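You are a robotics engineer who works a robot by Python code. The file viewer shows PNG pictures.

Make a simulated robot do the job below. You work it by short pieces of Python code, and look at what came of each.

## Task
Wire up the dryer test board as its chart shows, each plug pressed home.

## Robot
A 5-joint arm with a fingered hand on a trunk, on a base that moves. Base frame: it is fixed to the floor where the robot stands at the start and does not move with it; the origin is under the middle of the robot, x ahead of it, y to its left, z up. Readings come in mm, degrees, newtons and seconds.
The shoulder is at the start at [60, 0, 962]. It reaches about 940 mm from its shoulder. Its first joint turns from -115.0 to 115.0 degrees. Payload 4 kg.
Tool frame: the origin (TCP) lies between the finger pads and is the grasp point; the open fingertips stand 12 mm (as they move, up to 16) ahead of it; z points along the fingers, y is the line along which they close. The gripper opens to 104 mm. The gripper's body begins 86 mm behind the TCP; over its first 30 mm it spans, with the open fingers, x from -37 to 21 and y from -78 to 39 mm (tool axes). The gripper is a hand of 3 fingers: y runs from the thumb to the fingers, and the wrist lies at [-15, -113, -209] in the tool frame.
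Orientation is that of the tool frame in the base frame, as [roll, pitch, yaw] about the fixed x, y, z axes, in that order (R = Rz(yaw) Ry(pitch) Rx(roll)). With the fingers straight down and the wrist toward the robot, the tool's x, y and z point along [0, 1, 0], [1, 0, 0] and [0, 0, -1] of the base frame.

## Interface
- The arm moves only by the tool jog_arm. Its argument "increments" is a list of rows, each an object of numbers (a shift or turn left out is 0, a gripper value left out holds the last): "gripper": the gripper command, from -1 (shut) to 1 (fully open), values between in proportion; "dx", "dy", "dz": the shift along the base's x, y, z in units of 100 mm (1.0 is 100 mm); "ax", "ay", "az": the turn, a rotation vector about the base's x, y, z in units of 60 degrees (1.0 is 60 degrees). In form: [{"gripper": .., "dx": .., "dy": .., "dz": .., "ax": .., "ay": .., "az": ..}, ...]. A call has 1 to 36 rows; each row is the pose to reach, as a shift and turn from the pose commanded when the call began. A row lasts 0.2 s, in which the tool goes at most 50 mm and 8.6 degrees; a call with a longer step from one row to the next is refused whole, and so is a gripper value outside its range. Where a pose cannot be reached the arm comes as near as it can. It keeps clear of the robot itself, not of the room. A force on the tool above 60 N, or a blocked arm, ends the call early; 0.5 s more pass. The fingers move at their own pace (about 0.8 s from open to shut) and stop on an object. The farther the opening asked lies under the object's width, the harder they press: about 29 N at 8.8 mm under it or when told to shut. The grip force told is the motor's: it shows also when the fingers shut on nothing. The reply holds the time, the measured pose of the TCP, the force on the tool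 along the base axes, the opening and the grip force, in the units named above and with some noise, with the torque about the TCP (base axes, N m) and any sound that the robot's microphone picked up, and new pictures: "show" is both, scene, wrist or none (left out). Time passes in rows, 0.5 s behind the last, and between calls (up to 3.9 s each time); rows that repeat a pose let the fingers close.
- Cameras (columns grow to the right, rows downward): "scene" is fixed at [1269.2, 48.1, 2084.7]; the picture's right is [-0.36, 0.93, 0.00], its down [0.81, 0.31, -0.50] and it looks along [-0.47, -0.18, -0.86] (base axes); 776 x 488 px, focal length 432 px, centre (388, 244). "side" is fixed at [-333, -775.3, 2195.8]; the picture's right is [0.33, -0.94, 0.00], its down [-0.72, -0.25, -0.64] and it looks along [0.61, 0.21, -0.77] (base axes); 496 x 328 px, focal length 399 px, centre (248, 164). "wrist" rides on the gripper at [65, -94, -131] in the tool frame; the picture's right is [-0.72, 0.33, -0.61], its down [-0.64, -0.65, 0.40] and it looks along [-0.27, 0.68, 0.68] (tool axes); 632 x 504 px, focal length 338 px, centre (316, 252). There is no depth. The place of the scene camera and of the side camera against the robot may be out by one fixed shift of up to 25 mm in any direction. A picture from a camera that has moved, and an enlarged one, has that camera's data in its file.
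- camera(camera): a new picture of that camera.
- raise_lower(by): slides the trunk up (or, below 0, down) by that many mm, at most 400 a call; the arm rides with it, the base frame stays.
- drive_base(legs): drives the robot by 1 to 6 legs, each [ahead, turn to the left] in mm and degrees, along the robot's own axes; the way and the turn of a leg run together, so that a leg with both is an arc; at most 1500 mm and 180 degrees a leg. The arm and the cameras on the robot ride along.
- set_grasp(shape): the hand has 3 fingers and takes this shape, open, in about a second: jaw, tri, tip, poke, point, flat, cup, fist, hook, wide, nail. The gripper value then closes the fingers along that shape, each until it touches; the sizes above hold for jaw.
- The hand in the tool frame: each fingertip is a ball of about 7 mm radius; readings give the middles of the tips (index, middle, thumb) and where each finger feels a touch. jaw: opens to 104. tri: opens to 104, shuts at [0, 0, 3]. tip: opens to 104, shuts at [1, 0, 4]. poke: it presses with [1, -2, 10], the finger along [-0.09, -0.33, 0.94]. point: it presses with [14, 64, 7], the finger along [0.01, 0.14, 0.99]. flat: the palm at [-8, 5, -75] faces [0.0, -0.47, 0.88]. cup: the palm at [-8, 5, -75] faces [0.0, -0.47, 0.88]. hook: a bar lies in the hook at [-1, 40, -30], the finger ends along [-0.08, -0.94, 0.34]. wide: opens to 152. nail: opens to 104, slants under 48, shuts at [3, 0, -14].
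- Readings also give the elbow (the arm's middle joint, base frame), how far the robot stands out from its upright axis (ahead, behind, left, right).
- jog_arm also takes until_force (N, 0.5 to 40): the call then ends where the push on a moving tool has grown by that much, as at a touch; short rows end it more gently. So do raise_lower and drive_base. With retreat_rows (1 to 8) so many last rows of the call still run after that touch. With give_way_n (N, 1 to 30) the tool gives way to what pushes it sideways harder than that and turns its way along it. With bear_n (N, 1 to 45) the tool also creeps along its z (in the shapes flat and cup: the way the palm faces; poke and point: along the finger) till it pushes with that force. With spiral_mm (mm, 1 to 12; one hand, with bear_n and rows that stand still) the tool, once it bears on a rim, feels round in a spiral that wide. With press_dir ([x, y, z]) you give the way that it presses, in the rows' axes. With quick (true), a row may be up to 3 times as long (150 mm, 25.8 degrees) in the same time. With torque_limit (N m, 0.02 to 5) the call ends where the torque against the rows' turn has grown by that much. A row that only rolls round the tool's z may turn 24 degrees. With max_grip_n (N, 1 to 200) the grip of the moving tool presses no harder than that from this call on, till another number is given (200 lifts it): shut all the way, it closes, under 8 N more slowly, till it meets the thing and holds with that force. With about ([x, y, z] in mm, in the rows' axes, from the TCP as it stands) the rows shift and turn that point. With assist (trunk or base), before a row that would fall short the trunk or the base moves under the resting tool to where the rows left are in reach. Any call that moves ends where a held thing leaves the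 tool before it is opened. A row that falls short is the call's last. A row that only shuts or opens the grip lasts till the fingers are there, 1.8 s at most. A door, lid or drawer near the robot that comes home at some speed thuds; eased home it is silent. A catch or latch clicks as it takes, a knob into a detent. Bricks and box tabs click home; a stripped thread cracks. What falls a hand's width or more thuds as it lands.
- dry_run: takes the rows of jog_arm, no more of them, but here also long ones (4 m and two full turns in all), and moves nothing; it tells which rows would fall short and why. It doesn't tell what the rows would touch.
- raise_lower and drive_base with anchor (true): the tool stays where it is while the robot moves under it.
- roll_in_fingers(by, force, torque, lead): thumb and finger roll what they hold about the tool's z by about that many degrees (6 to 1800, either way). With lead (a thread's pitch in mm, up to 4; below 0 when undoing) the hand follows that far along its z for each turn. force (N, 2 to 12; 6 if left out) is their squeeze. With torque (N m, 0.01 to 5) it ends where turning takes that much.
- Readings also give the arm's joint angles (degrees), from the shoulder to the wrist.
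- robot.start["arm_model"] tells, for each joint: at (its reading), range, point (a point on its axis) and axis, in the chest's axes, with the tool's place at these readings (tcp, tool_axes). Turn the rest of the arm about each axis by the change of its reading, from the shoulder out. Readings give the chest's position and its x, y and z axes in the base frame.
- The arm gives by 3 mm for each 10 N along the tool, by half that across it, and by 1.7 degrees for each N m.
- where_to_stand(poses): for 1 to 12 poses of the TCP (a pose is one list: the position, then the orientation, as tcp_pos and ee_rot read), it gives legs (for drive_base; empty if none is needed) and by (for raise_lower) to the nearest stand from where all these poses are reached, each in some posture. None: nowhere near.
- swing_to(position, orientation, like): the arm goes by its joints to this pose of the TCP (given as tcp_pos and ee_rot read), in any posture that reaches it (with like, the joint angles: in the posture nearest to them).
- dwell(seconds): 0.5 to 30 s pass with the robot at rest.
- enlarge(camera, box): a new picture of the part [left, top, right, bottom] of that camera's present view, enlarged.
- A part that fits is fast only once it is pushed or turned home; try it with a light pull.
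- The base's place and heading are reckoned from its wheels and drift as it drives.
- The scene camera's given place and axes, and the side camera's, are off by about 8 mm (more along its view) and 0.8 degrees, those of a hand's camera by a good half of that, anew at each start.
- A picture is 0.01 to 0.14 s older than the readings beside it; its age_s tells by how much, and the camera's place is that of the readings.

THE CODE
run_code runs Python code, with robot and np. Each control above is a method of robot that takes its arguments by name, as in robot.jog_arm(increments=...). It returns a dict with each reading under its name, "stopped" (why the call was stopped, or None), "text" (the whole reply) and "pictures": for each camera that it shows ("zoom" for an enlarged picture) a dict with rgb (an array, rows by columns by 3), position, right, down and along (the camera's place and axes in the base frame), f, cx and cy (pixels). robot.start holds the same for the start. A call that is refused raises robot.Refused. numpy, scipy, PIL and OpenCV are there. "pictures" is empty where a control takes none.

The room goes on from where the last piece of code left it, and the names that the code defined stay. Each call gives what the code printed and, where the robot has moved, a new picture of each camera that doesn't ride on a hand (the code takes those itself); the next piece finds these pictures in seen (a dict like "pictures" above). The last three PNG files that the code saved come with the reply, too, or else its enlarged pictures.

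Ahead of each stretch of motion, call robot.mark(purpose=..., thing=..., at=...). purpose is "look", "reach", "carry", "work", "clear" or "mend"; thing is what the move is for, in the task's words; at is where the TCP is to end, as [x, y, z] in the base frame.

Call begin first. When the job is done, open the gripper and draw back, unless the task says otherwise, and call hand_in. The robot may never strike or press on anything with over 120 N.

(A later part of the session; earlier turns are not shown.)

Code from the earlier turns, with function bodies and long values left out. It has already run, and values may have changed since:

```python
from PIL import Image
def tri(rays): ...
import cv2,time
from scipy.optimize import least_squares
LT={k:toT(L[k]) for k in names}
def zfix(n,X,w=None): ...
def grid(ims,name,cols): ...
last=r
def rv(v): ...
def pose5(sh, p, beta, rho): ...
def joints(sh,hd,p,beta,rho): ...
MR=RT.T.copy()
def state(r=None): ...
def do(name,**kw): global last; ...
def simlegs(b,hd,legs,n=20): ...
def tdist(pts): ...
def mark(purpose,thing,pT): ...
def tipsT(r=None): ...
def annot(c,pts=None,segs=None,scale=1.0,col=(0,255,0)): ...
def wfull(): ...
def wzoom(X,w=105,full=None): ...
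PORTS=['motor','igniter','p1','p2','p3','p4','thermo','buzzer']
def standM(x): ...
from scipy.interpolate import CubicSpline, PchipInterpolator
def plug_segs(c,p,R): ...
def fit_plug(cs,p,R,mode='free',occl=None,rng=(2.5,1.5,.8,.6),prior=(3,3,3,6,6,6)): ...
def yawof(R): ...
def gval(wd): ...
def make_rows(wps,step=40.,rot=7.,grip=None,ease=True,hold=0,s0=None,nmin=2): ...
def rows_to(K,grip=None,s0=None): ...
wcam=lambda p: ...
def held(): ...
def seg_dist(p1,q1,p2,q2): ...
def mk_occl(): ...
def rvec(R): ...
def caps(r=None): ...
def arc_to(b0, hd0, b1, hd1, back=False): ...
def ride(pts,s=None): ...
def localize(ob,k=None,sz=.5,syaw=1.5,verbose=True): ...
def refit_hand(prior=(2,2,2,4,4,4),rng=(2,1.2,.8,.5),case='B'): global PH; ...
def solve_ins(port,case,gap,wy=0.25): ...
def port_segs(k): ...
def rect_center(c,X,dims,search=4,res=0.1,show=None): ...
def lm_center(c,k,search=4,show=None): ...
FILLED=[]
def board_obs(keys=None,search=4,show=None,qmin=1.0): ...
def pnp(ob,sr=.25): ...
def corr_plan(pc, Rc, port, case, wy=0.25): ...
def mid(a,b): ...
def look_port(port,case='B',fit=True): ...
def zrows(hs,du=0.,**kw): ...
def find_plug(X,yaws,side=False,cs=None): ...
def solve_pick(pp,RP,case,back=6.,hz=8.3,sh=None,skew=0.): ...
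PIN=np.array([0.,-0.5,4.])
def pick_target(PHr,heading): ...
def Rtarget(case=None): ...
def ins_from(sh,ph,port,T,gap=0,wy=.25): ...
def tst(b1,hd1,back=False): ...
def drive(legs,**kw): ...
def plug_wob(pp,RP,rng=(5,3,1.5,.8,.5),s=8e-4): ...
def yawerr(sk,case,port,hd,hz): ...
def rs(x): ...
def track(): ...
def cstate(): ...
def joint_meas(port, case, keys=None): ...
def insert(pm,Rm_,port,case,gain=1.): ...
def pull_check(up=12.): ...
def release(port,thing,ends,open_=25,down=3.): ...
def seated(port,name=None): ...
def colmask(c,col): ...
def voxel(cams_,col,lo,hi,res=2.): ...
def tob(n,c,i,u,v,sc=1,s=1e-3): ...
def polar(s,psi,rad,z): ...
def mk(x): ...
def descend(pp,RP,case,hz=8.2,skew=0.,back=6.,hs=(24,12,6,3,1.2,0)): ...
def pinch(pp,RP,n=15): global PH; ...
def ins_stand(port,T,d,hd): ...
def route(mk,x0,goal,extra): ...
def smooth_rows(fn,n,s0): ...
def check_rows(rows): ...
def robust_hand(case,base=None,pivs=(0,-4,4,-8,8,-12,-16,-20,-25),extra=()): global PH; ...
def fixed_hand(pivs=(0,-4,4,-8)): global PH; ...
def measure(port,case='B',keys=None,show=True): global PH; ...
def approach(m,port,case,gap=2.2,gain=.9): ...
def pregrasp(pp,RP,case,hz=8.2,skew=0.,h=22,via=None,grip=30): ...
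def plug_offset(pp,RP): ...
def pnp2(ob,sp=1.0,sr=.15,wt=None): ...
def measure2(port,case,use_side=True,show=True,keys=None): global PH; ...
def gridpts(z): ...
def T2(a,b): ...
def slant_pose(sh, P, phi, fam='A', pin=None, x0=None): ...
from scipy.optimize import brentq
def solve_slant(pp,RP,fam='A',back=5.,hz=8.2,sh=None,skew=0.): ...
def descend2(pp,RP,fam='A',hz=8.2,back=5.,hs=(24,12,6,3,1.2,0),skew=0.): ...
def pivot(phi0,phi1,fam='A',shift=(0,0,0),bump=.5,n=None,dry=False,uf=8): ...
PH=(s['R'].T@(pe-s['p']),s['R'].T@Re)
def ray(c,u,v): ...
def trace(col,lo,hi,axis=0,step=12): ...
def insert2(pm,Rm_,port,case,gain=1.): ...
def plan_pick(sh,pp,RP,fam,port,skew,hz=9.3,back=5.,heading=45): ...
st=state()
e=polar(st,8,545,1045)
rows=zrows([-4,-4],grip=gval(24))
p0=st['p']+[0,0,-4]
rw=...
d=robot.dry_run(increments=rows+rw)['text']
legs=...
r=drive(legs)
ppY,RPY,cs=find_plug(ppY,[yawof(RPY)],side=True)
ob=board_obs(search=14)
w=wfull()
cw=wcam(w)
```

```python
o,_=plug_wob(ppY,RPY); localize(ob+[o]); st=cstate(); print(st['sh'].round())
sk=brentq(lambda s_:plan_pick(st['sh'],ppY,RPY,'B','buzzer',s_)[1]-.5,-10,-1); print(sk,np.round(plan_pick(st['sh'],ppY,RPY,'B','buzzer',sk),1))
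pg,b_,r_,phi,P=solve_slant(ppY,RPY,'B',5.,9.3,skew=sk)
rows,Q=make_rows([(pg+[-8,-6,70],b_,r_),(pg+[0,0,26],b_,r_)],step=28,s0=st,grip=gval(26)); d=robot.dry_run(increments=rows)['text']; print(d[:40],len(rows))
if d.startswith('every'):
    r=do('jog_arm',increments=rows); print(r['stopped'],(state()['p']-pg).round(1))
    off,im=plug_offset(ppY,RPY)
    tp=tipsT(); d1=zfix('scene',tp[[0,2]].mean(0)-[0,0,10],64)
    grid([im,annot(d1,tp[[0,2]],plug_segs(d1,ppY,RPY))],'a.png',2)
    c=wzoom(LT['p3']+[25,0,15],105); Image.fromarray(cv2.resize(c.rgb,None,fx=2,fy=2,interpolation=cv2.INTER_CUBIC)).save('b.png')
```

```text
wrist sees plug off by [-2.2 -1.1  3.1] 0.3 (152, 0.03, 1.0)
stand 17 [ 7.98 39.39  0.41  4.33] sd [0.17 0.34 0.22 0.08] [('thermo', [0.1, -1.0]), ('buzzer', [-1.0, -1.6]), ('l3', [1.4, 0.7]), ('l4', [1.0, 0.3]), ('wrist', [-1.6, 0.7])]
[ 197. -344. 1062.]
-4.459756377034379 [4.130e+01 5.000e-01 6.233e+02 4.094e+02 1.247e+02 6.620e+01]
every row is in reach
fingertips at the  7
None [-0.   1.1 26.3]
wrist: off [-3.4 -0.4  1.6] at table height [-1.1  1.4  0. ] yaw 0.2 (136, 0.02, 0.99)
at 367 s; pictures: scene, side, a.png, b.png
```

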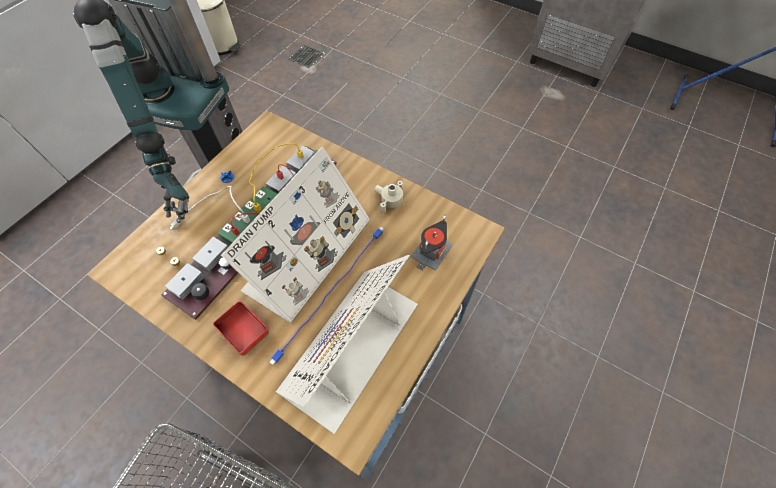

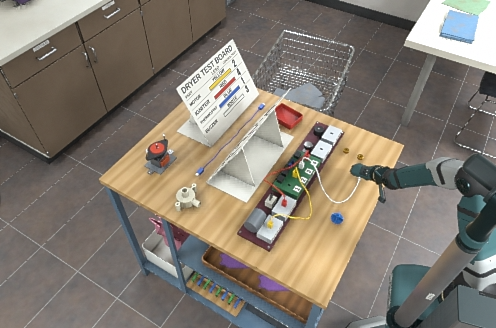

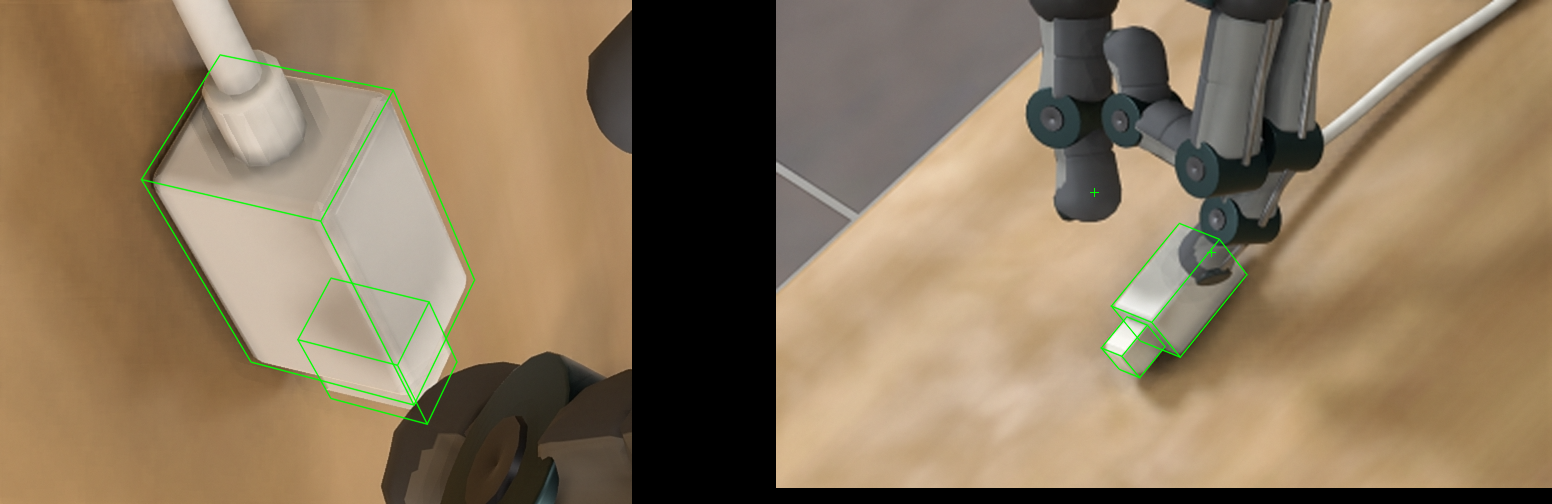

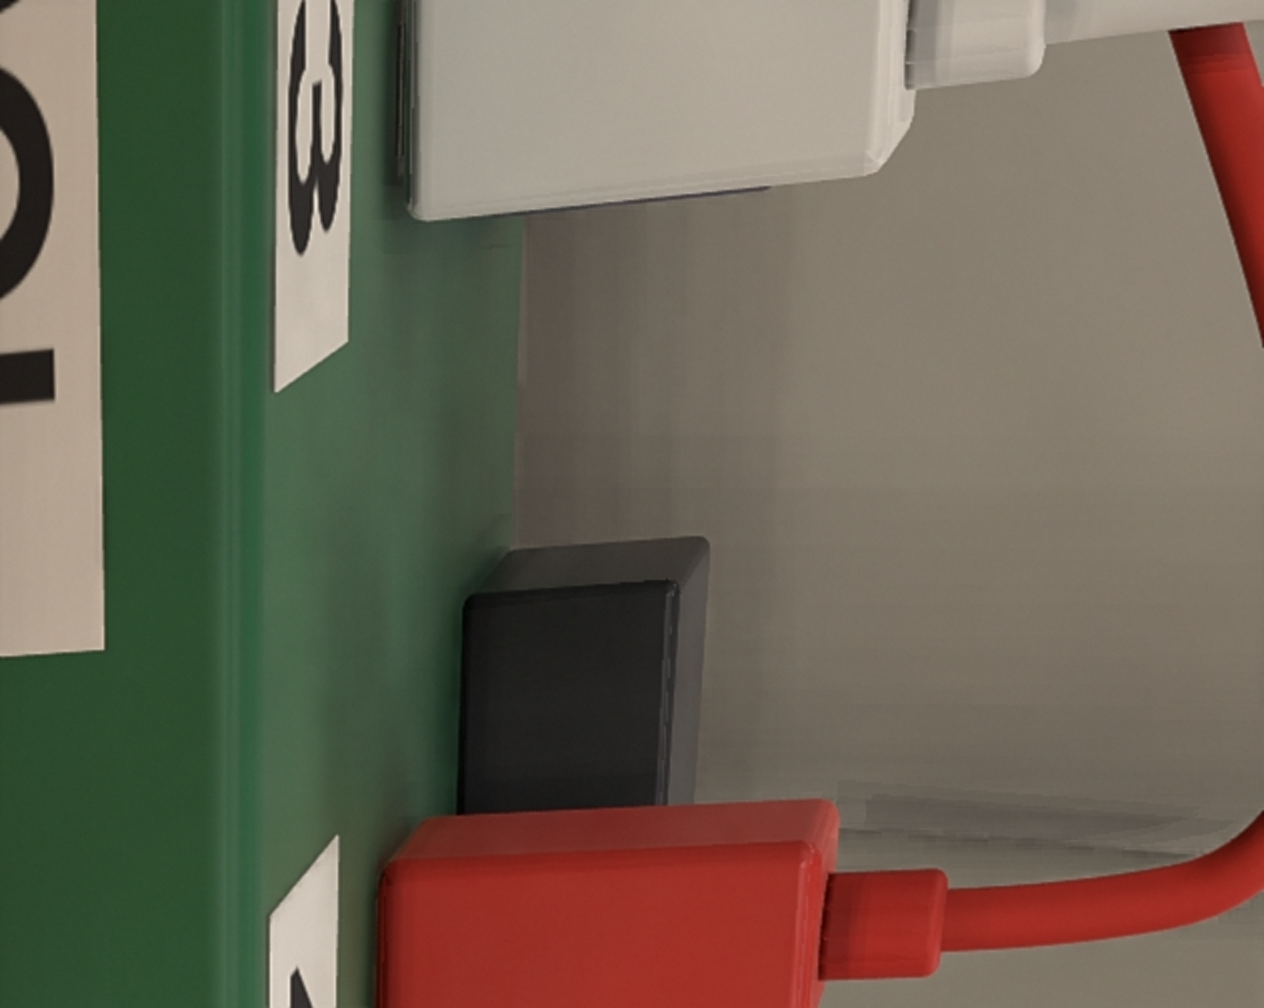

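```python
pq=ppY+[-1.6,.9,0]
r,phi0=descend2(pq,RPY,'B',hz=9.3,back=5.5,skew=sk)
if not r['stopped']:
    pinch(pq,RPY,n=22)
    im=robust_hand('B',pivs=(0,-4,4)); st=cstate(); TGT=pick_target(PH[1],45); print(TGT)
    p_,b_,r_,e=ins_from(st['sh'],PH,'buzzer',TGT,gap=10); print(p_.round(1),b_,r_,e.round(1),joints(st['sh'],st['hd'],p_,b_,r_)[:2])
    tp=tipsT(); d1=zfix('scene',tp[[0,2]].mean(0),64); print(tp.round(1))
    grid([im,annot(d1,tp[[0,2]],plug_segs(d1,*held()))],'a.png',2)
```

```text
down None touch None [-0.9, -0.2, -0.5] [0.1 1.2 0.4] tips [[558.2, 128.6, 890.7], [561.6, 88.0, 891.9]] phi 40.9
pinch 8.3 22.1 [[1.0, 11.1, 4.3], [-9.3, -3.3, -54.9], [0.7, -12.0, 3.4]] [[0.2, 6.7, 3.7], None, [0.0, -7.4, 3.0]] [1.4, 0.4, -0.7]
best -4 [-8.7  0.1  0.1] (34, 0.02, 1.0) theta 49.6 pinch in plug [-4.1 -2.2 -0.9]
[[-0.  0. -1.]
 [-0. -1.  0.]
 [-1.  0.  0.]]
[704.7 297.7 964.9] 124.20631076544008 67.14986776348378 [0.3 0.3 8.5] (array([-35.18989625,  53.199416  ,  65.64364262,   5.36325214,
        67.14986776]), np.float64(623.764714854165))
[[558.8 119.7 889.7]
 [529.2 103.1 941.3]
 [560.3  96.7 890.6]]
at 370 s; pictures: scene, side, a.png
```

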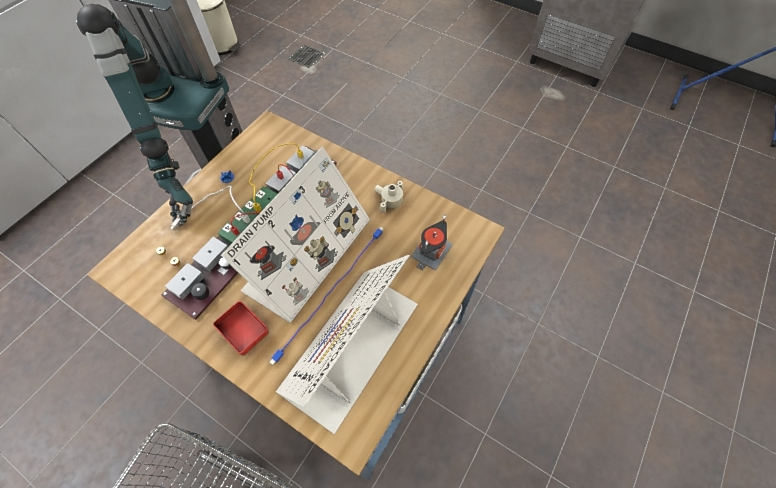

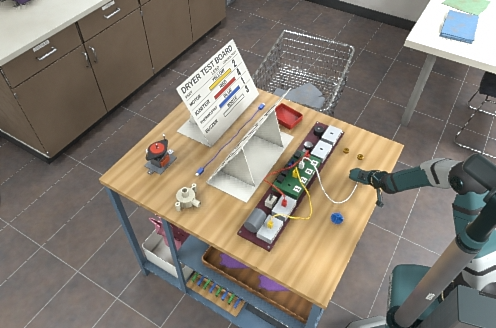

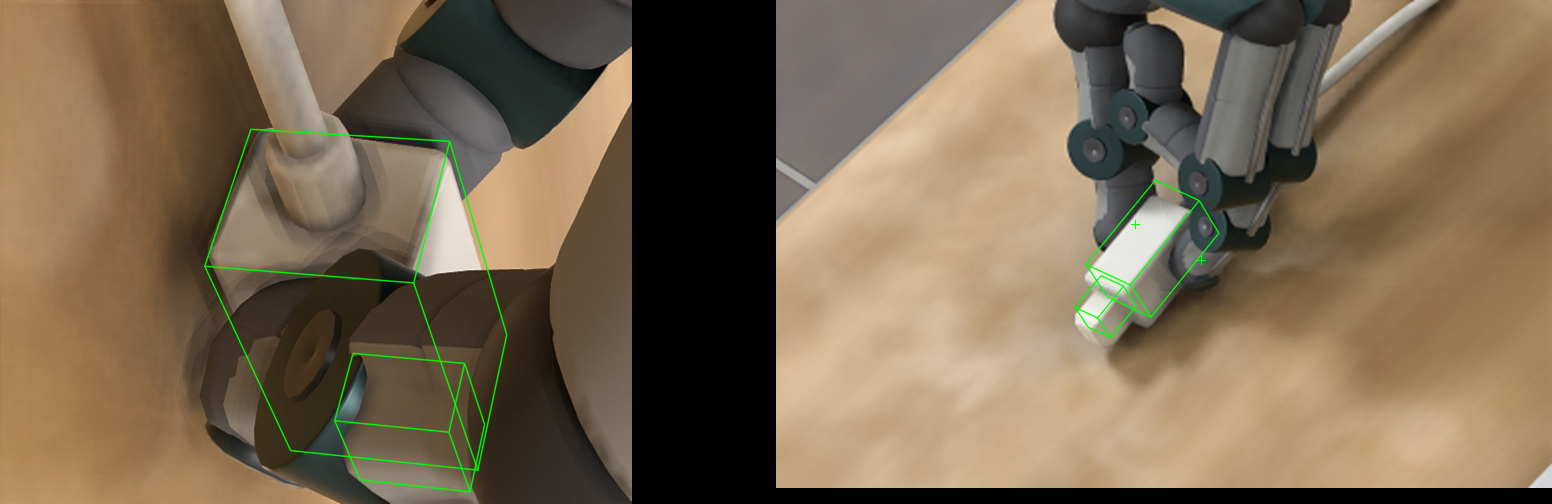

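```python
s=state(); oc=mk_occl()
c1=zfix('scene',ppY,64); c2=zfix('side',ppY,42); out=[]
for ro in(0,-5,-10,5):
    for dv in(0,1.5):
        a,b,q=fit_plug([c1,c2],ppY+[0,dv,0],RPY@rv([ro,0,0]),occl=oc,rng=(2.5,1.5,1.,.7,.6),prior=(2,2,2,6,6,6)); out.append((q[0]*q[2]/(1+3*q[1]),a,b,q)); print(ro,(a-ppY).round(1),rvec(RPY.T@b).round(1),q)
_,a,b,q=max(out,key=lambda o:o[0])
PH=(s['R'].T@(a+[-1.6,.9,0]-s['p']),s['R'].T@b); TGT=pick_target(PH[1],45); st=cstate()
p_,b_,r_,e=ins_from(st['sh'],PH,'buzzer',TGT,gap=10); print(p_.round(1),b_,r_,e.round(1))
grid([annot(c1,None,plug_segs(c1,a,b),scale=2)[240:740,520:1020],annot(c2,None,plug_segs(c2,a,b),scale=3)[240:740,500:1000]],'a.png',2)
```

```text
0 [-0.7  1.4 -0.2] [-0.4  0.3  0.5] (109, 0.07, 0.99)
0 [-0.6  1.6 -0. ] [-0.5  0.3  0.5] (109, 0.07, 0.99)
-5 [-0.6  1.4 -0.2] [-0.6  0.3  0.5] (109, 0.07, 0.99)
-5 [-0.6  1.6 -0. ] [-0.7  0.3  0.5] (109, 0.07, 0.99)
-10 [-0.6  1.4 -0.2] [-0.6  0.4  0.6] (109, 0.07, 0.99)
-10 [-0.6  1.6 -0. ] [-0.6  0.4  0.7] (109, 0.07, 0.99)
5 [-0.7  1.4 -0.3] [-0.4  0.2  0.4] (109, 0.06, 0.99)
5 [-0.6  1.6 -0. ] [-0.4  0.2  0.5] (109, 0.06, 0.99)
[704.  295.  966.3] 124.06448649755215 67.11584361557338 [0.  0.  0.1]
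at 370 s; pictures: a.png
```

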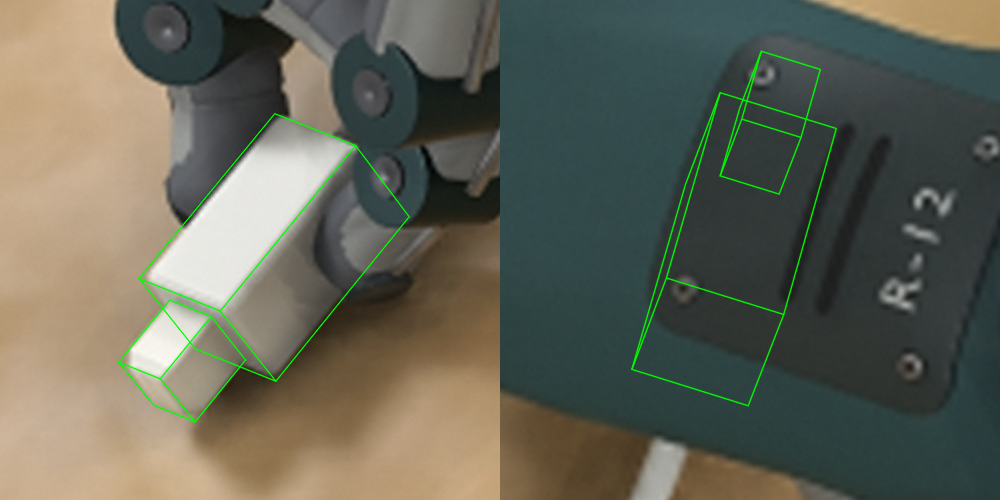

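```python
st=cstate(); p_,b_,r_,e=ins_from(st['sh'],PH,'buzzer',TGT,gap=11)
wps=[(st['p']+[4,3,45],st['beta'],st['rho']),(np.array([620,165,1010.]),138,-10),(np.array([690,262,1020.]),b_+4,r_-12),(p_+[0,-4,22],b_,r_),(p_,b_,r_)]
rows,Q=make_rows(wps,step=22,rot=7,s0=st); d=robot.dry_run(increments=rows)['text']; print(len(rows),d[:100])
if d.startswith('every'):
    mark('carry','white plug to the buzzer port',p_)
    r=do('jog_arm',increments=rows); print(r['stopped'],(state()['p']-p_).round(1),r['wrist_force'],r['finger_force'],r.get('touch'))
    m,mf,mw=measure2('buzzer','B')
    z1=zfix('scene',[600,250,960],170); z2=zfix('side',[600,250,960],120)
    grid([z1.rgb,annot(z2,scale=1.5)],'b.png',2)
```

```text
25 every row is in reach
fingertips at the last pose, as now bent (base frame): [[968.0, -782.0, 963.0]
None [-0.3  0.8 -2.4] [0.5, 0.2, -0.7] 21.6 [[1.1, 6.5, 3.8], None, [0.6, -7.2, 2.9]]

wrist: tip-port [-0.61 -0.51 10.41] [1.35 0.55 1.02] (29, 0.05, 1.0)
fixed: tip-port [0.17 0.99 9.58] [0.79 2.08 4.67] (172, 0.11, 0.83)
all:   tip-port [0.2  0.96 9.57] [0.91 2.1  4.91] (197, 0.11, 0.8)
in hand: shift [-0.94  0.2  -1.45] turn [-4.7  -2.08 -0.96]
at 376 s; pictures: scene, side, a.png, b.png
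```

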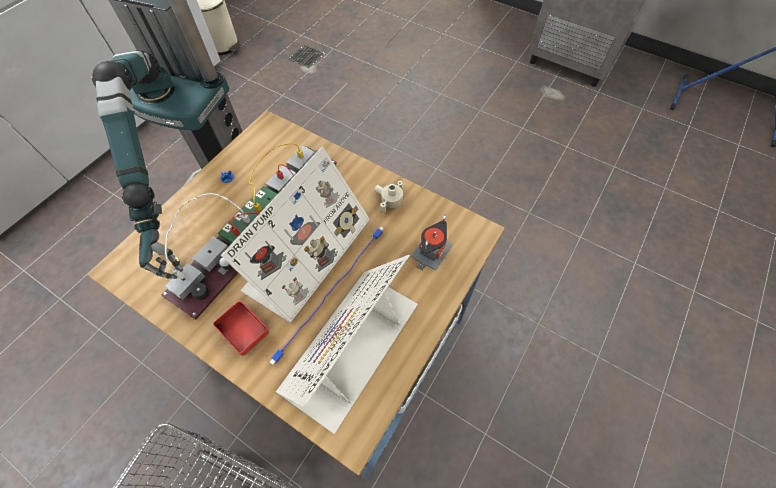

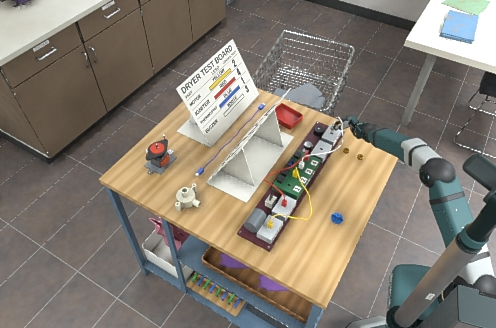

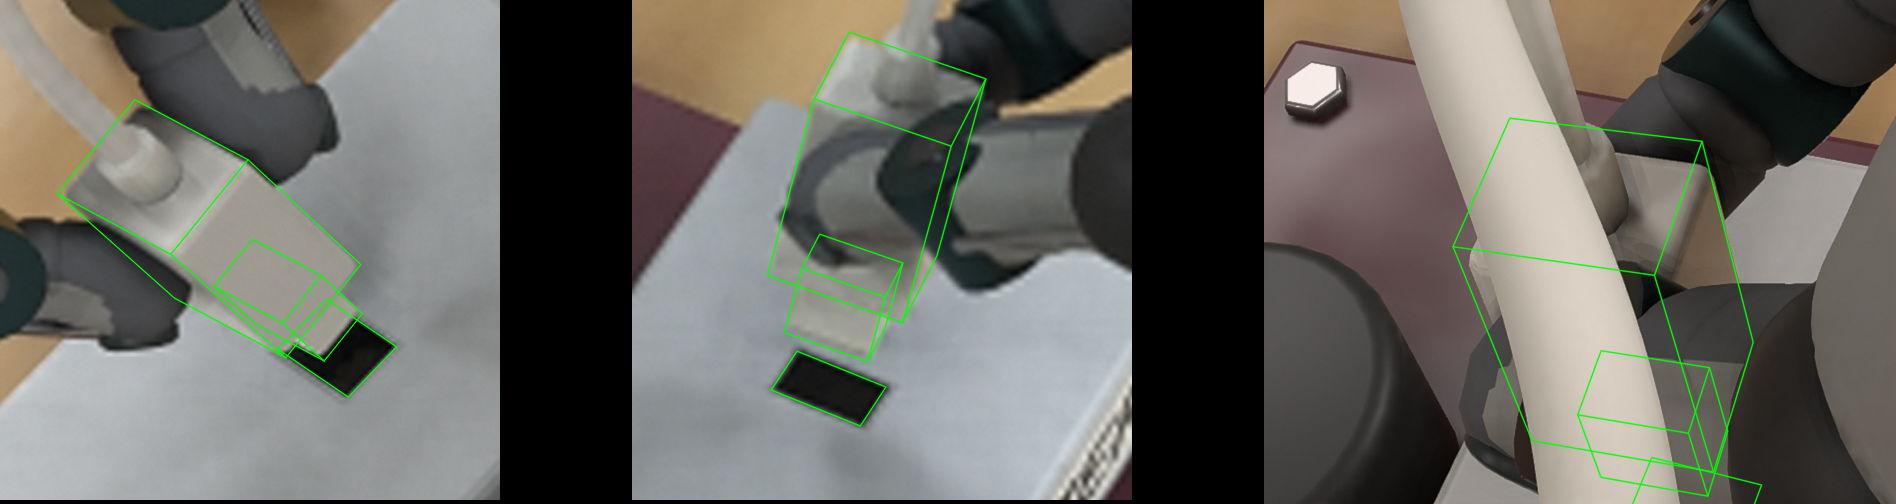

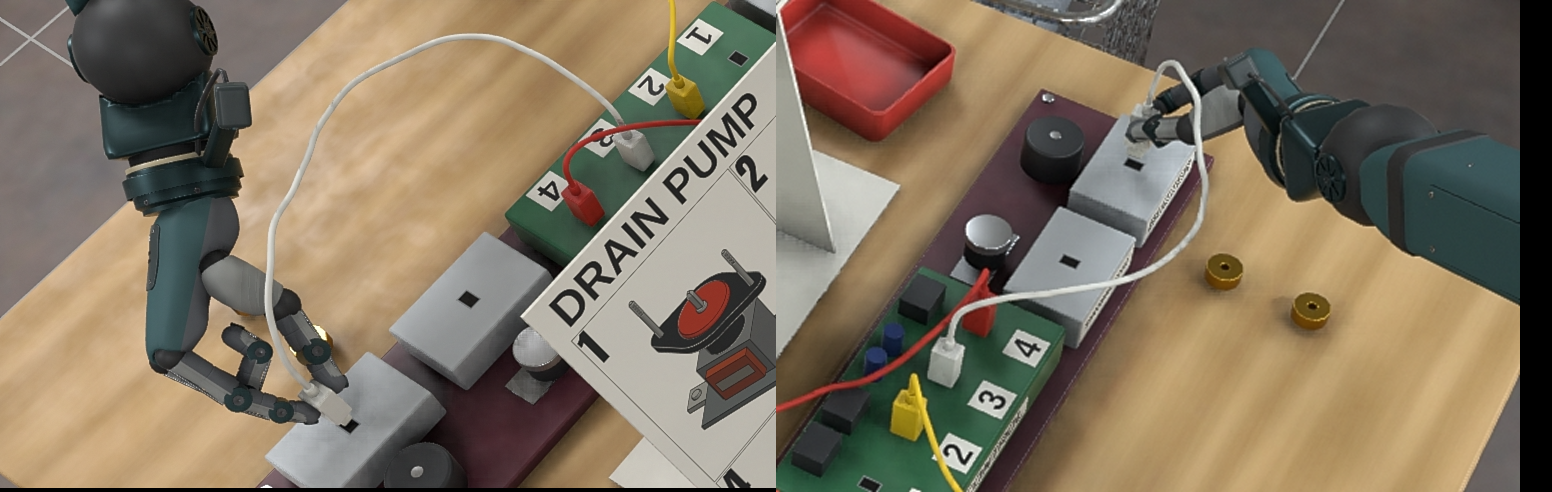

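```python
approach(mf,'buzzer','B')
m,mf,mw=measure2('buzzer','B')
```

```text
approach [-1.  -0.7 -9.6] err [0.3 0.3 5.8] [-0.4, -0.4, 0.5] 22.1 [[1.0, 11.1, 4.3], [-9.2, -2.2, -59.3], [0.7, -12.0, 3.4]]

wrist: tip-port [-2.47 -0.96  3.96] [0.87 0.31 4.65] (33, 0.03, 1.0)
fixed: tip-port [-0.67 -0.35  2.31] [0.19 0.25 5.28] (173, 0.07, 0.9)
all:   tip-port [-0.65 -0.43  2.24] [-0.02  0.18  5.13] (204, 0.06, 0.8)
in hand: shift [1.01 0.88 0.21] turn [ 1.01 -0.    0.35]
at 377 s; pictures: scene, side, a.png
```

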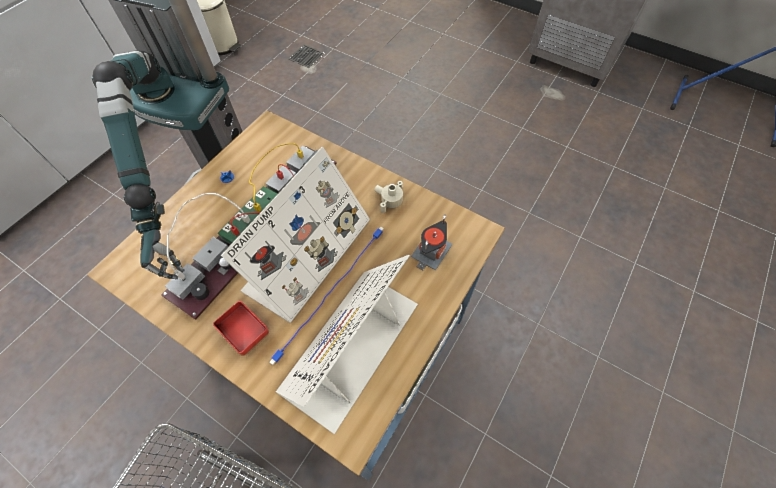

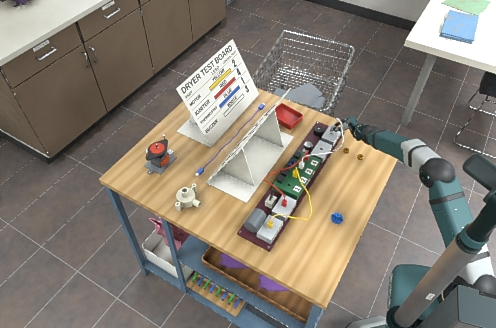

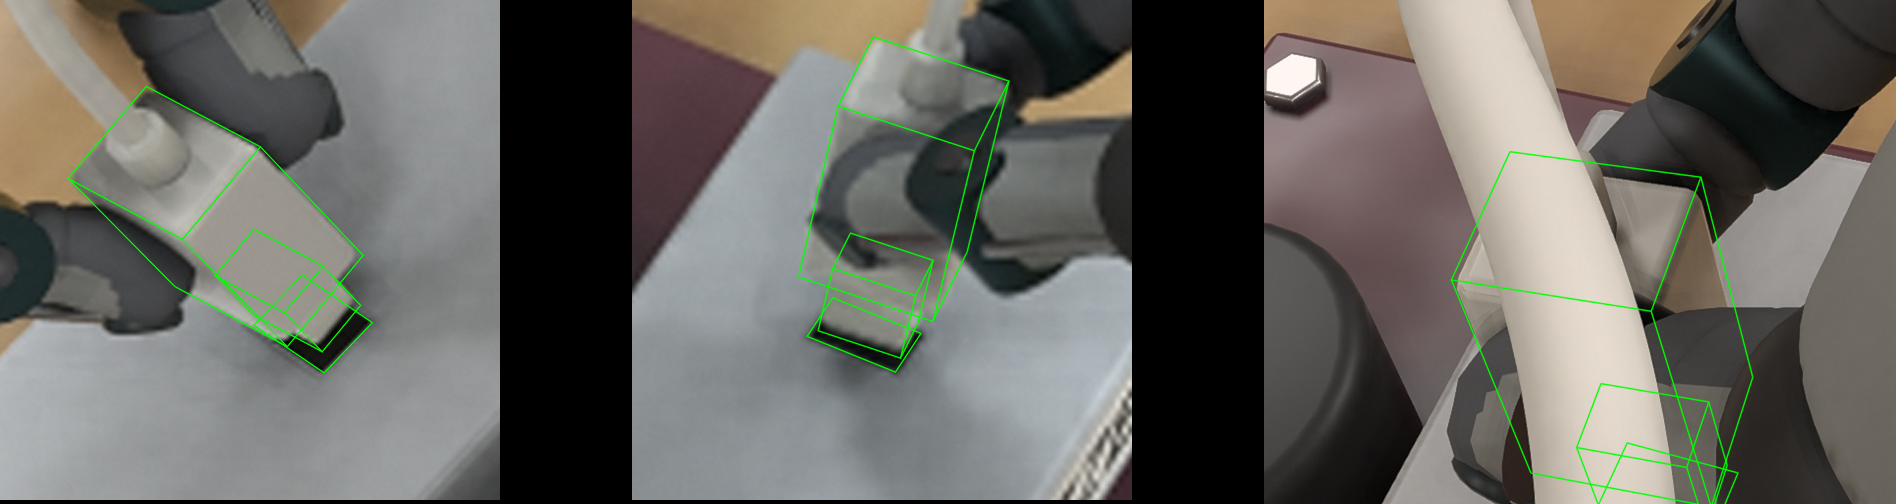

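```python
mark('work','press the white plug home in the buzzer port',state()['p']-[0,0,14])
ok,p0_=insert2(*mf,'buzzer','B',gain=1.)
print((MR@np.array(last['moment'])).round(2))
grid(seated('buzzer'),'a.png',2)
```

```text
phase 1 None [ 1.6 -1.9 -3.8] [0.1 0.3 3.9] None 22.1 [[1.0, 11.1, 4.3], [-9.2, -2.2, -59.3], [1.4, -12.1, 2.9]]
phase 2 None [  2.5  -0.6 -12.4] [ 0.8 -0.9 15.1] heard snap 22.1 [[1.0, 11.1, 4.3], [-9.2, -2.2, -59.3], [2.6, -11.9, 3.2]]
[ 0.07 -0.02  0.  ]
buzzer tip-port [  0.12   0.39 -10.78] [1.  0.9 1.6] (155, 0.07, 0.9)
at 381 s; pictures: scene, side, a.png
```

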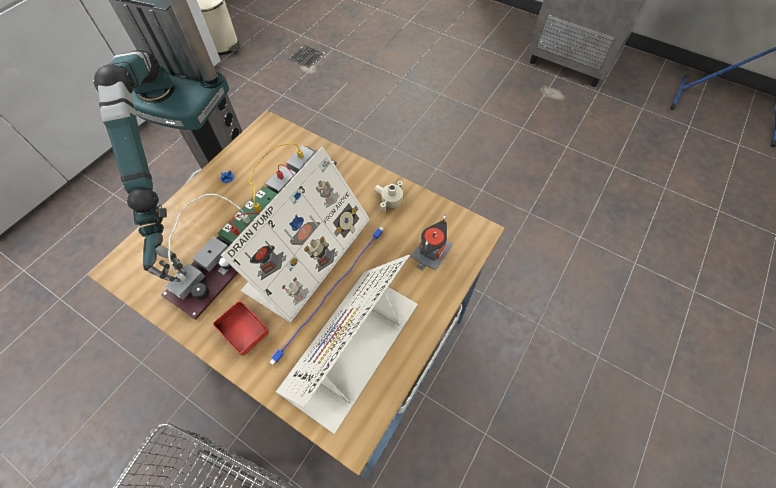

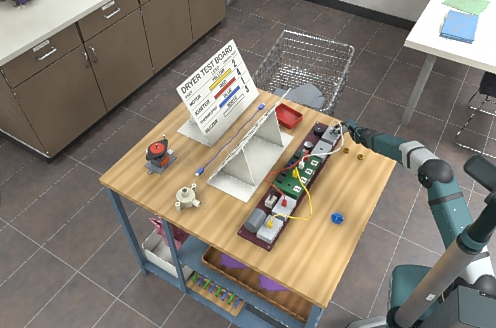

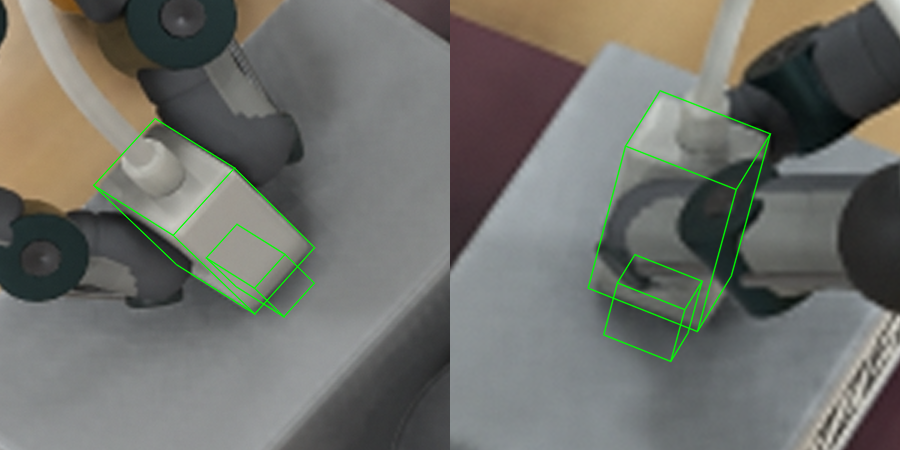

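```python
fz,dz=pull_check(15.)
if fz<-1.5:
    st=state(); p0=st['p']+[0,0,-3.5]; e=p0+[-10,-190,45]; mark('clear','white plug in the buzzer port',e)
    rows=zrows([-3.5,-3.5],grip=gval(23))
    rw,Q=make_rows([(p0+[2,-30,6],st['beta'],st['rho']),(p0+[12,-95,22],st['beta']-4,st['rho']+2),(e,114,74)],step=30,grip=gval(23))
    d=robot.dry_run(increments=rows+rw)['text']; print(len(rows+rw),d[:60])
    if d.startswith('every'):
        r=do('jog_arm',increments=rows+rw); print(r['stopped'],r['wrist_force'],r.get('heard')); FILLED.append('buzzer')
        grid(seated('buzzer')+seated('p3'),'a.png',4)
        c1=zfix('scene',[500,240,970],170); c2=zfix('side',[500,240,970],125)
        grid([c1.rgb,annot(c2,scale=1.5)],'b.png',2)
```

```text
pull [-0.3  1.  -4.9] rose 1.7 None
11 every row is in reach
fingertips at the last pose, as now be
None [-0.6, 0.0, 1.0] None
buzzer tip-port [  0.27  -0.17 -10.76] [0.7 0.4 2.3] (261, 0.12, 0.92)
p3 tip-port [  0.25  -0.69 -10.42] [-0.4 -0.2  2.9] (270, 0.16, 0.88)
at 385 s; pictures: scene, side, a.png, b.png
```

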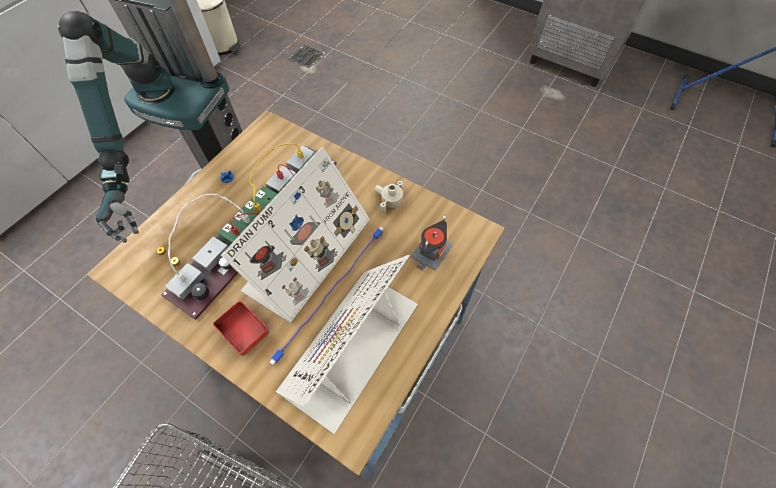

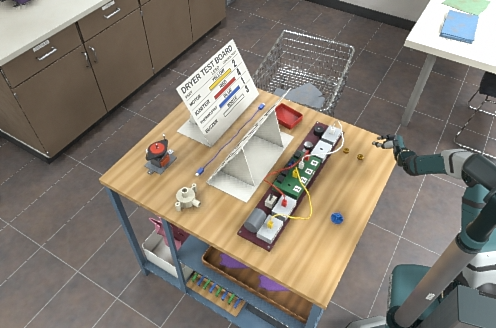

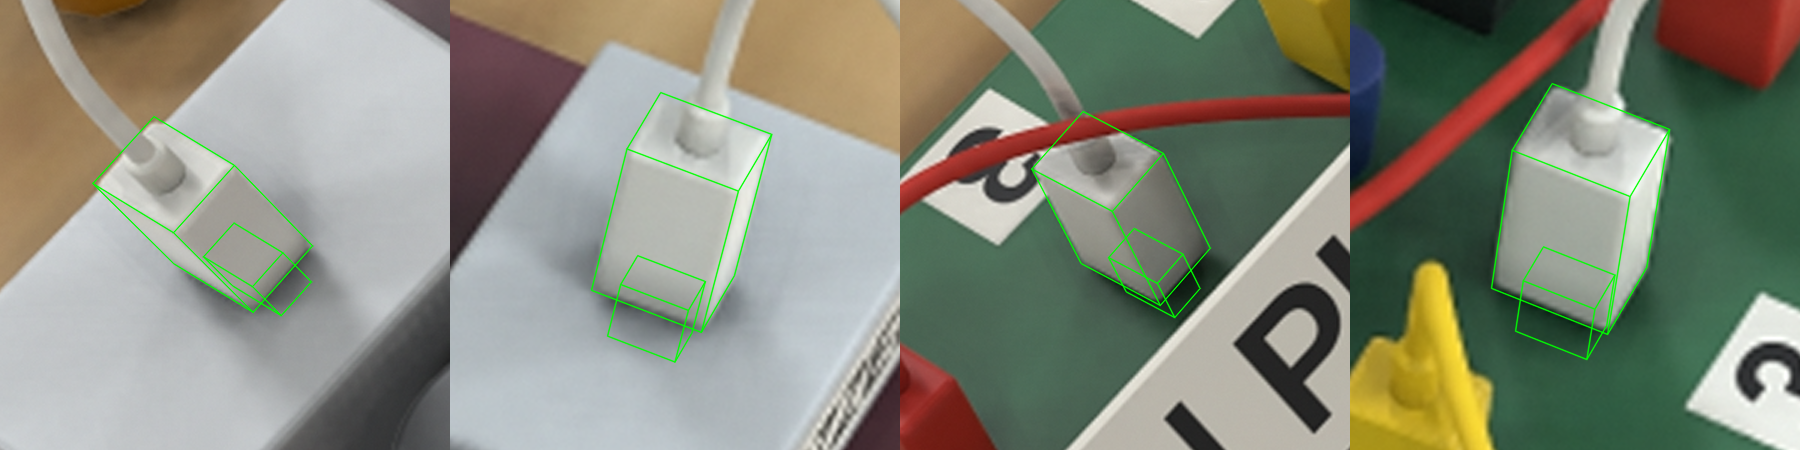

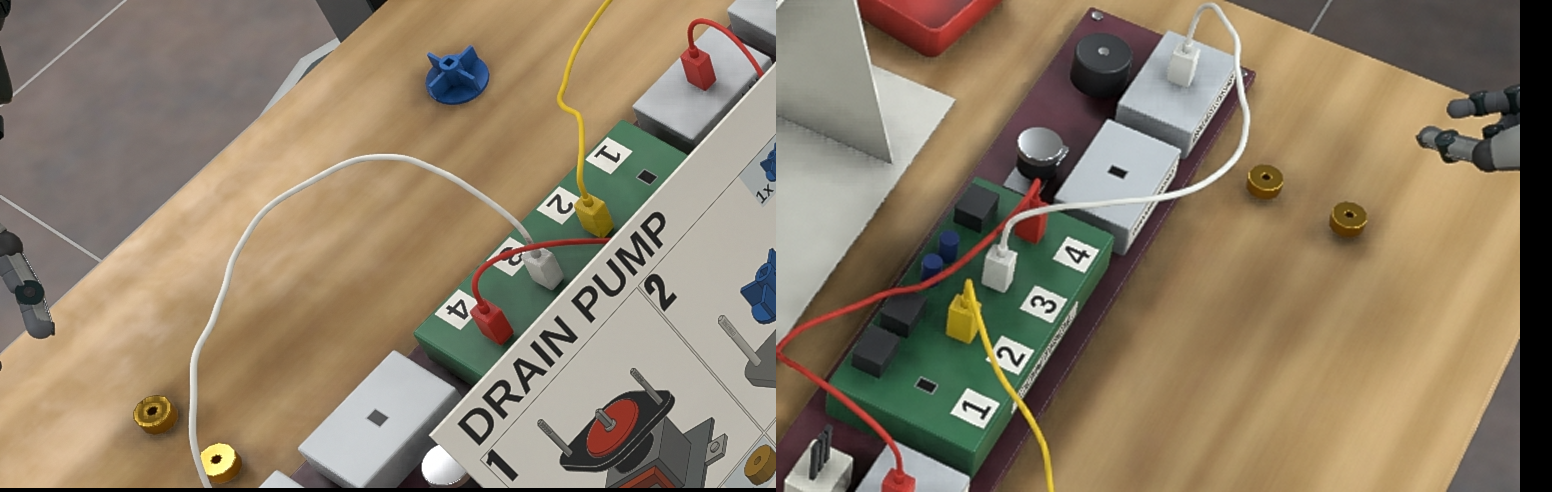

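```python
def curve3(ca,pa,cb,pb,n=25):
    def dens(p):
        p=np.array(p,float); s=np.r_[0,np.cumsum(np.linalg.norm(np.diff(p,axis=0),axis=1))]; return PchipInterpolator(s,p)(np.linspace(0,s[-1],150))
    A=[ray(ca,*x) for x in dens(pa)]; B=[ray(cb,*x) for x in dens(pb)]
    C=np.array([[abs((b[0]-a[0])@np.cross(a[1],b[1]))/np.linalg.norm(np.cross(a[1],b[1])) for b in B] for a in A])
    D=np.full((151,151),1e9); D[0,0]=0
    for i in range(150):
        for j in range(150): D[i+1,j+1]=C[i,j]+min(D[i,j],D[i,j+1]+.3,D[i+1,j]+.3)
    i=j=150; P=[]
    while i>0 and j>0:
        P.append(tri([A[i-1],B[j-1]])[0]); k=np.argmin([D[i-1,j-1],D[i-1,j]+.3,D[i,j-1]+.3]); i,j=[(i-1,j-1),(i-1,j),(i,j-1)][k]
    return np.array(P[::-1])
sd=lambda L:[((x-776)/1.5,y/1.5) for x,y in L]
WH=curve3(c1,[(535,248),(500,208),(450,177),(390,156),(340,165),(280,200),(238,255),(215,318),(196,365),(192,430),(206,486)],c2,sd([(1003,250),(1012,222),(1050,208),(1110,203),(1180,194),(1228,170),(1247,120),(1239,75),(1236,38),(1215,7),(1200,12)]))
print(WH[::10].round().tolist())
YE=curve3(c1,[(588,200),(581,170),(581,120),(562,100),(570,62),(610,2)],c2,sd([(965,300),(969,283),(985,340),(1020,400),(1046,450),(1050,490)]))
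print(YE[::10].round().tolist())
st=cstate()
def grip_pose(sh,P,axis):
    # hand pose with the pinch at P and the closing line along axis
    def f(x,full=False):
        p=P.copy()
        for _ in range(4): R=pose5(sh,p,x[0],x[1])[0]; p=P-R@PIN
        return (p,R) if full else R[:,1]-np.array(axis,float)
    best=min((least_squares(f,x0) for x0 in ([120,60],[120,-60],[105,80],[140,-20])),key=lambda s_:s_.cost); p,R=f(best.x,True); return p,best.x[0],best.x[1],R
for ax in([1,0,0],[0,1,0]):
    p,b,r_,R=grip_pose(st['sh'],LT['p3']+[0,0,20],ax); print(ax,p.round(1),round(b,1),round(r_,1),'theta',np.degrees(np.arccos(-R[2,2])).round(1),joints(st['sh'],st['hd'],p,b,r_)[:2])
    for nm,Cv in(('white',WH),('yellow',YE)):
        print(nm,[int(min(seg_dist(x,x+.01,p+R@a,p+R@b_) for x in Cv)-rr-2) for a,b_,rr in caps()])
```

```text
[[448.0, 325.0, 966.0], [450.0, 322.0, 994.0], [452.0, 306.0, 1014.0], [456.0, 288.0, 1025.0], [461.0, 270.0, 1033.0], [467.0, 252.0, 1039.0], [480.0, 237.0, 1040.0], [495.0, 223.0, 1039.0], [516.0, 212.0, 1037.0], [541.0, 209.0, 1036.0], [568.0, 213.0, 1034.0], [593.0, 221.0, 1031.0], [616.0, 236.0, 1032.0], [641.0, 248.0, 1033.0], [660.0, 264.0, 1037.0], [679.0, 278.0, 1027.0], [694.0, 287.0, 1009.0]]
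[[397.0, 327.0, 964.0], [395.0, 326.0, 978.0], [392.0, 325.0, 989.0], [384.0, 319.0, 993.0], [375.0, 310.0, 991.0], [369.0, 303.0, 981.0], [359.0, 294.0, 980.0], [352.0, 285.0, 979.0], [349.0, 277.0, 973.0], [346.0, 268.0, 968.0], [343.0, 260.0, 962.0], [340.0, 251.0, 956.0], [335.0, 243.0, 952.0], [332.0, 236.0, 944.0], [328.0, 231.0, 936.0], [318.0, 224.0, 935.0], [307.0, 218.0, 937.0], [300.0, 217.0, 945.0], [293.0, 217.0, 953.0], [286.0, 217.0, 961.0], [279.0, 218.0, 968.0], [271.0, 219.0, 974.0]]
[1, 0, 0] [450.8 322.2 949.2] 91.2 89.1 theta 88.6 (array([-52.64000704,  51.69283143, 102.76716293, -63.3034944 ,
        89.12839606]), np.float64(491.66275775020966))
white [18, 25, 42, 13, 21, 22, 41, 36, 36, 53]
yellow [64, 73, 89, 24, 31, 32, 49, 68, 78, 89]
[0, 1, 0] [448.3 326.5 953. ] 140.1 -25.7 theta 16.1 (array([-55.97884125,  43.41838659,  73.17318206,  23.50771315,
       -25.68142348]), np.float64(601.8581043538376))
white [18, 19, 28, 12, 13, 13, 9, -6, 10, 15]
yellow [46, 43, 43, 42, 39, 41, 37, 40, 45, 34]
at 385 s; pictures: none, as the robot has not moved
```

```python
c1=zfix('scene',[440,330,975],64); c2=zfix('side',[440,330,975],50)
trace('red',(404,310,958),(470,370,1000),0,8)
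st=cstate(); pg,b_,r_,Rg=grip_pose(st['sh'],LT['p3']+[0.3,0.3,22],[0,1,0])
wps=[(np.array([620,130,1060.]),124,50),(np.array([490,245,1105.]),138,-5),(pg-Rg[:,2]*115+[0,-6,0],b_,r_),(pg-Rg[:,2]*75,b_,r_),(pg-Rg[:,2]*42,b_,r_)]
rows,Q=make_rows(wps,step=28,rot=7,s0=st,grip=gval(27)); d=robot.dry_run(increments=rows)['text']; print(len(rows),d[:60])
mn=min(min(seg_dist(x,x+.01,k[:3]+pose5(st['sh'],k[:3],k[3],k[4])[0]@a,k[:3]+pose5(st['sh'],k[:3],k[3],k[4])[0]@b)-rr for x in WH[::8] for a,b,rr in caps()) for k in Q); print('white clearance',mn)
if d.startswith('every') and mn>0:
    mark('reach','white plug in control port 3, to press it fully home',pg)
    r=do('jog_arm',increments=rows); print(r['stopped'],r['wrist_force'],r.get('touch'))
    ob=board_obs(['p1','l1','l2','l3','l4'],search=6)
    tp=tipsT(); c1=zfix('scene',[445,326,975],80); cz=wzoom(LT['p3']+[0,0,30],170)
    grid([annot(c1,tp[[0,2]]),cz.rgb],'a.png',2)
```

```text
red [417. 350. 958.] [1. 2. 0.] 3
red [423. 347. 960.] [2. 2. 1.] 15
red [431. 342. 965.] [2. 1. 2.] 18
red [439. 338. 970.] [2. 2. 2.] 20
red [447. 334. 974.] [2. 1. 2.] 17
red [455. 331. 979.] [2. 1. 2.] 15
red [464. 319. 974.] [2. 5. 5.] 54
red [468. 318. 975.] [0. 5. 6.] 23
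24 every row is in reach
fingertips at the last pose, as now be
white clearance 9.400476393901616
None [0.4, 0.3, 1.8] None
   p1 [0.5 2.1] 3.57;   l2 [0.1 2.2] 3.91;   l3 [-0.3  2.1] 3.84;   l4 [-0.8  2. ] 3.95;
at 391 s; pictures: scene, side, a.png
```

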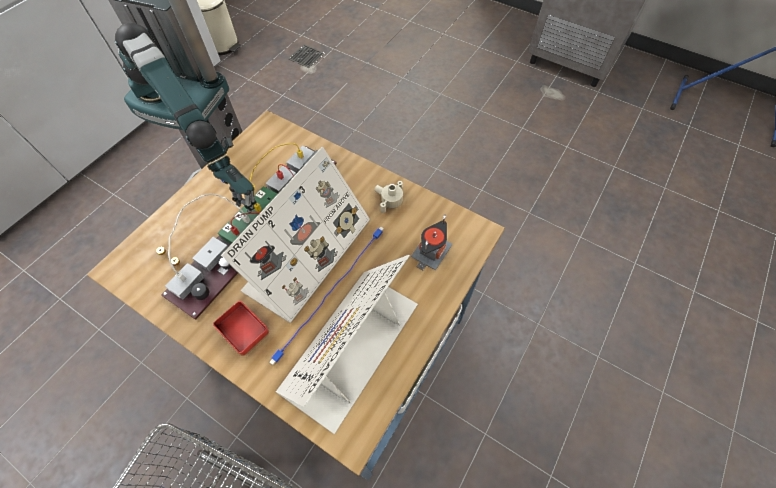

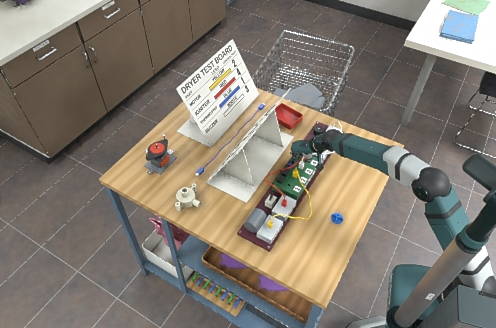

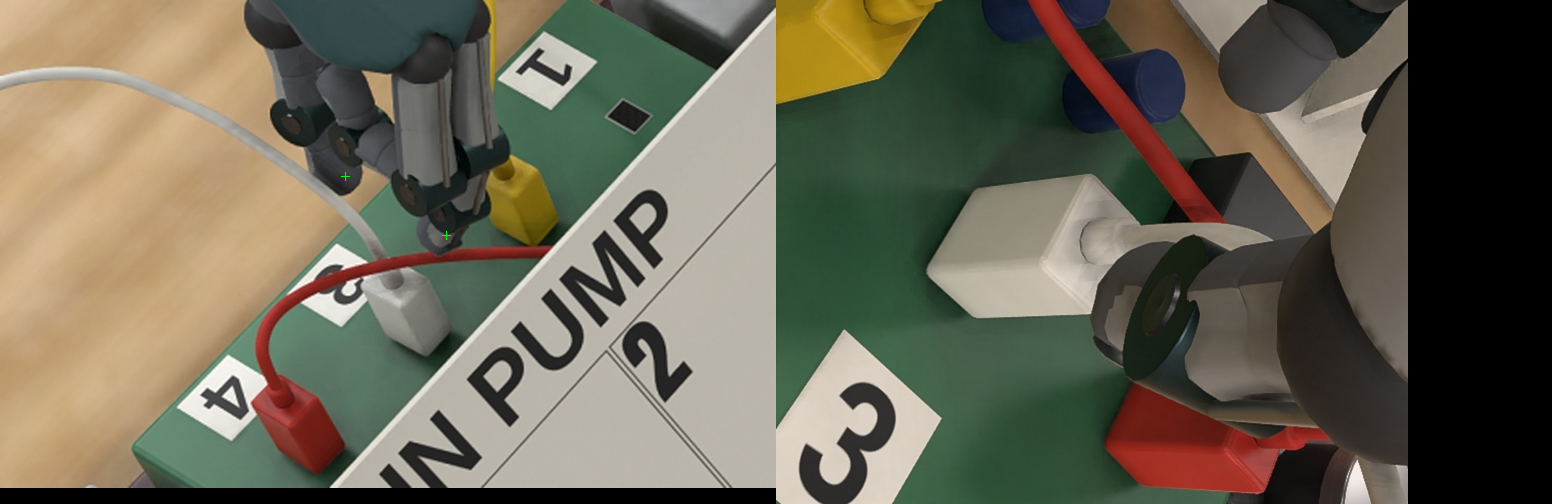

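```python
st=cstate(); pg2=pg+[0,2.1,0]
K=[(pg2-Rg[:,2]*h+np.array([2.,1.,0])*min(1,h/12),b_,r_) for h in(34,24,14,6,2,0)]
r=do('jog_arm',increments=rows_to(K,s0=st),until_force=4); print(r['stopped'],r['wrist_force'],r.get('touch'),tipsT()[[0,2]].round(1).tolist())
if not r['stopped']:
    r=do('jog_arm',increments=[dict(gripper=-1.)]*2,max_grip_n=22); print(r['finger_force'],r['grip_width'],r['fingertips'],r.get('touch'),(MR@np.array(r['wrist_force'])).round(1))
    if r['grip_width']>8:
        mark('work','press the white plug fully home in control port 3',state()['p']-[0,0,2])
        z0=state()['p'][2]
        r=do('jog_arm',increments=zrows(list(-np.arange(1,9)*1.25)+[-10]),until_force=20); print(r['stopped'],(MR@np.array(r['wrist_force'])).round(1),r.get('heard'),r['finger_force'],state()['p'][2]-z0)
cz=wzoom(LT['p3']+[0,0,10],105)
grid(seated('p3')+[cz.rgb],'a.png',3)
```

```text
None [0.2, -0.4, 1.7] None [[450.8, 350.2, 950.9], [449.6, 307.7, 951.7]]
21.7 8.4 [[1.1, 9.8, 4.0], [-9.4, -2.1, -55.1], [-0.5, -16.8, 3.6]] [[1.4, 5.7, 4.5], None, [0.2, -12.2, 2.8]] [2.6 2.  0.2]
None [ 0.1 -0.4 10.5] None 22.1 -3.2000495258109822
p3 tip-port [ -0.07  -0.59 -11.  ] [-1.1  0.9  3.7] (164, 0.07, 0.98)
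at 398 s; pictures: scene, side, a.png
```

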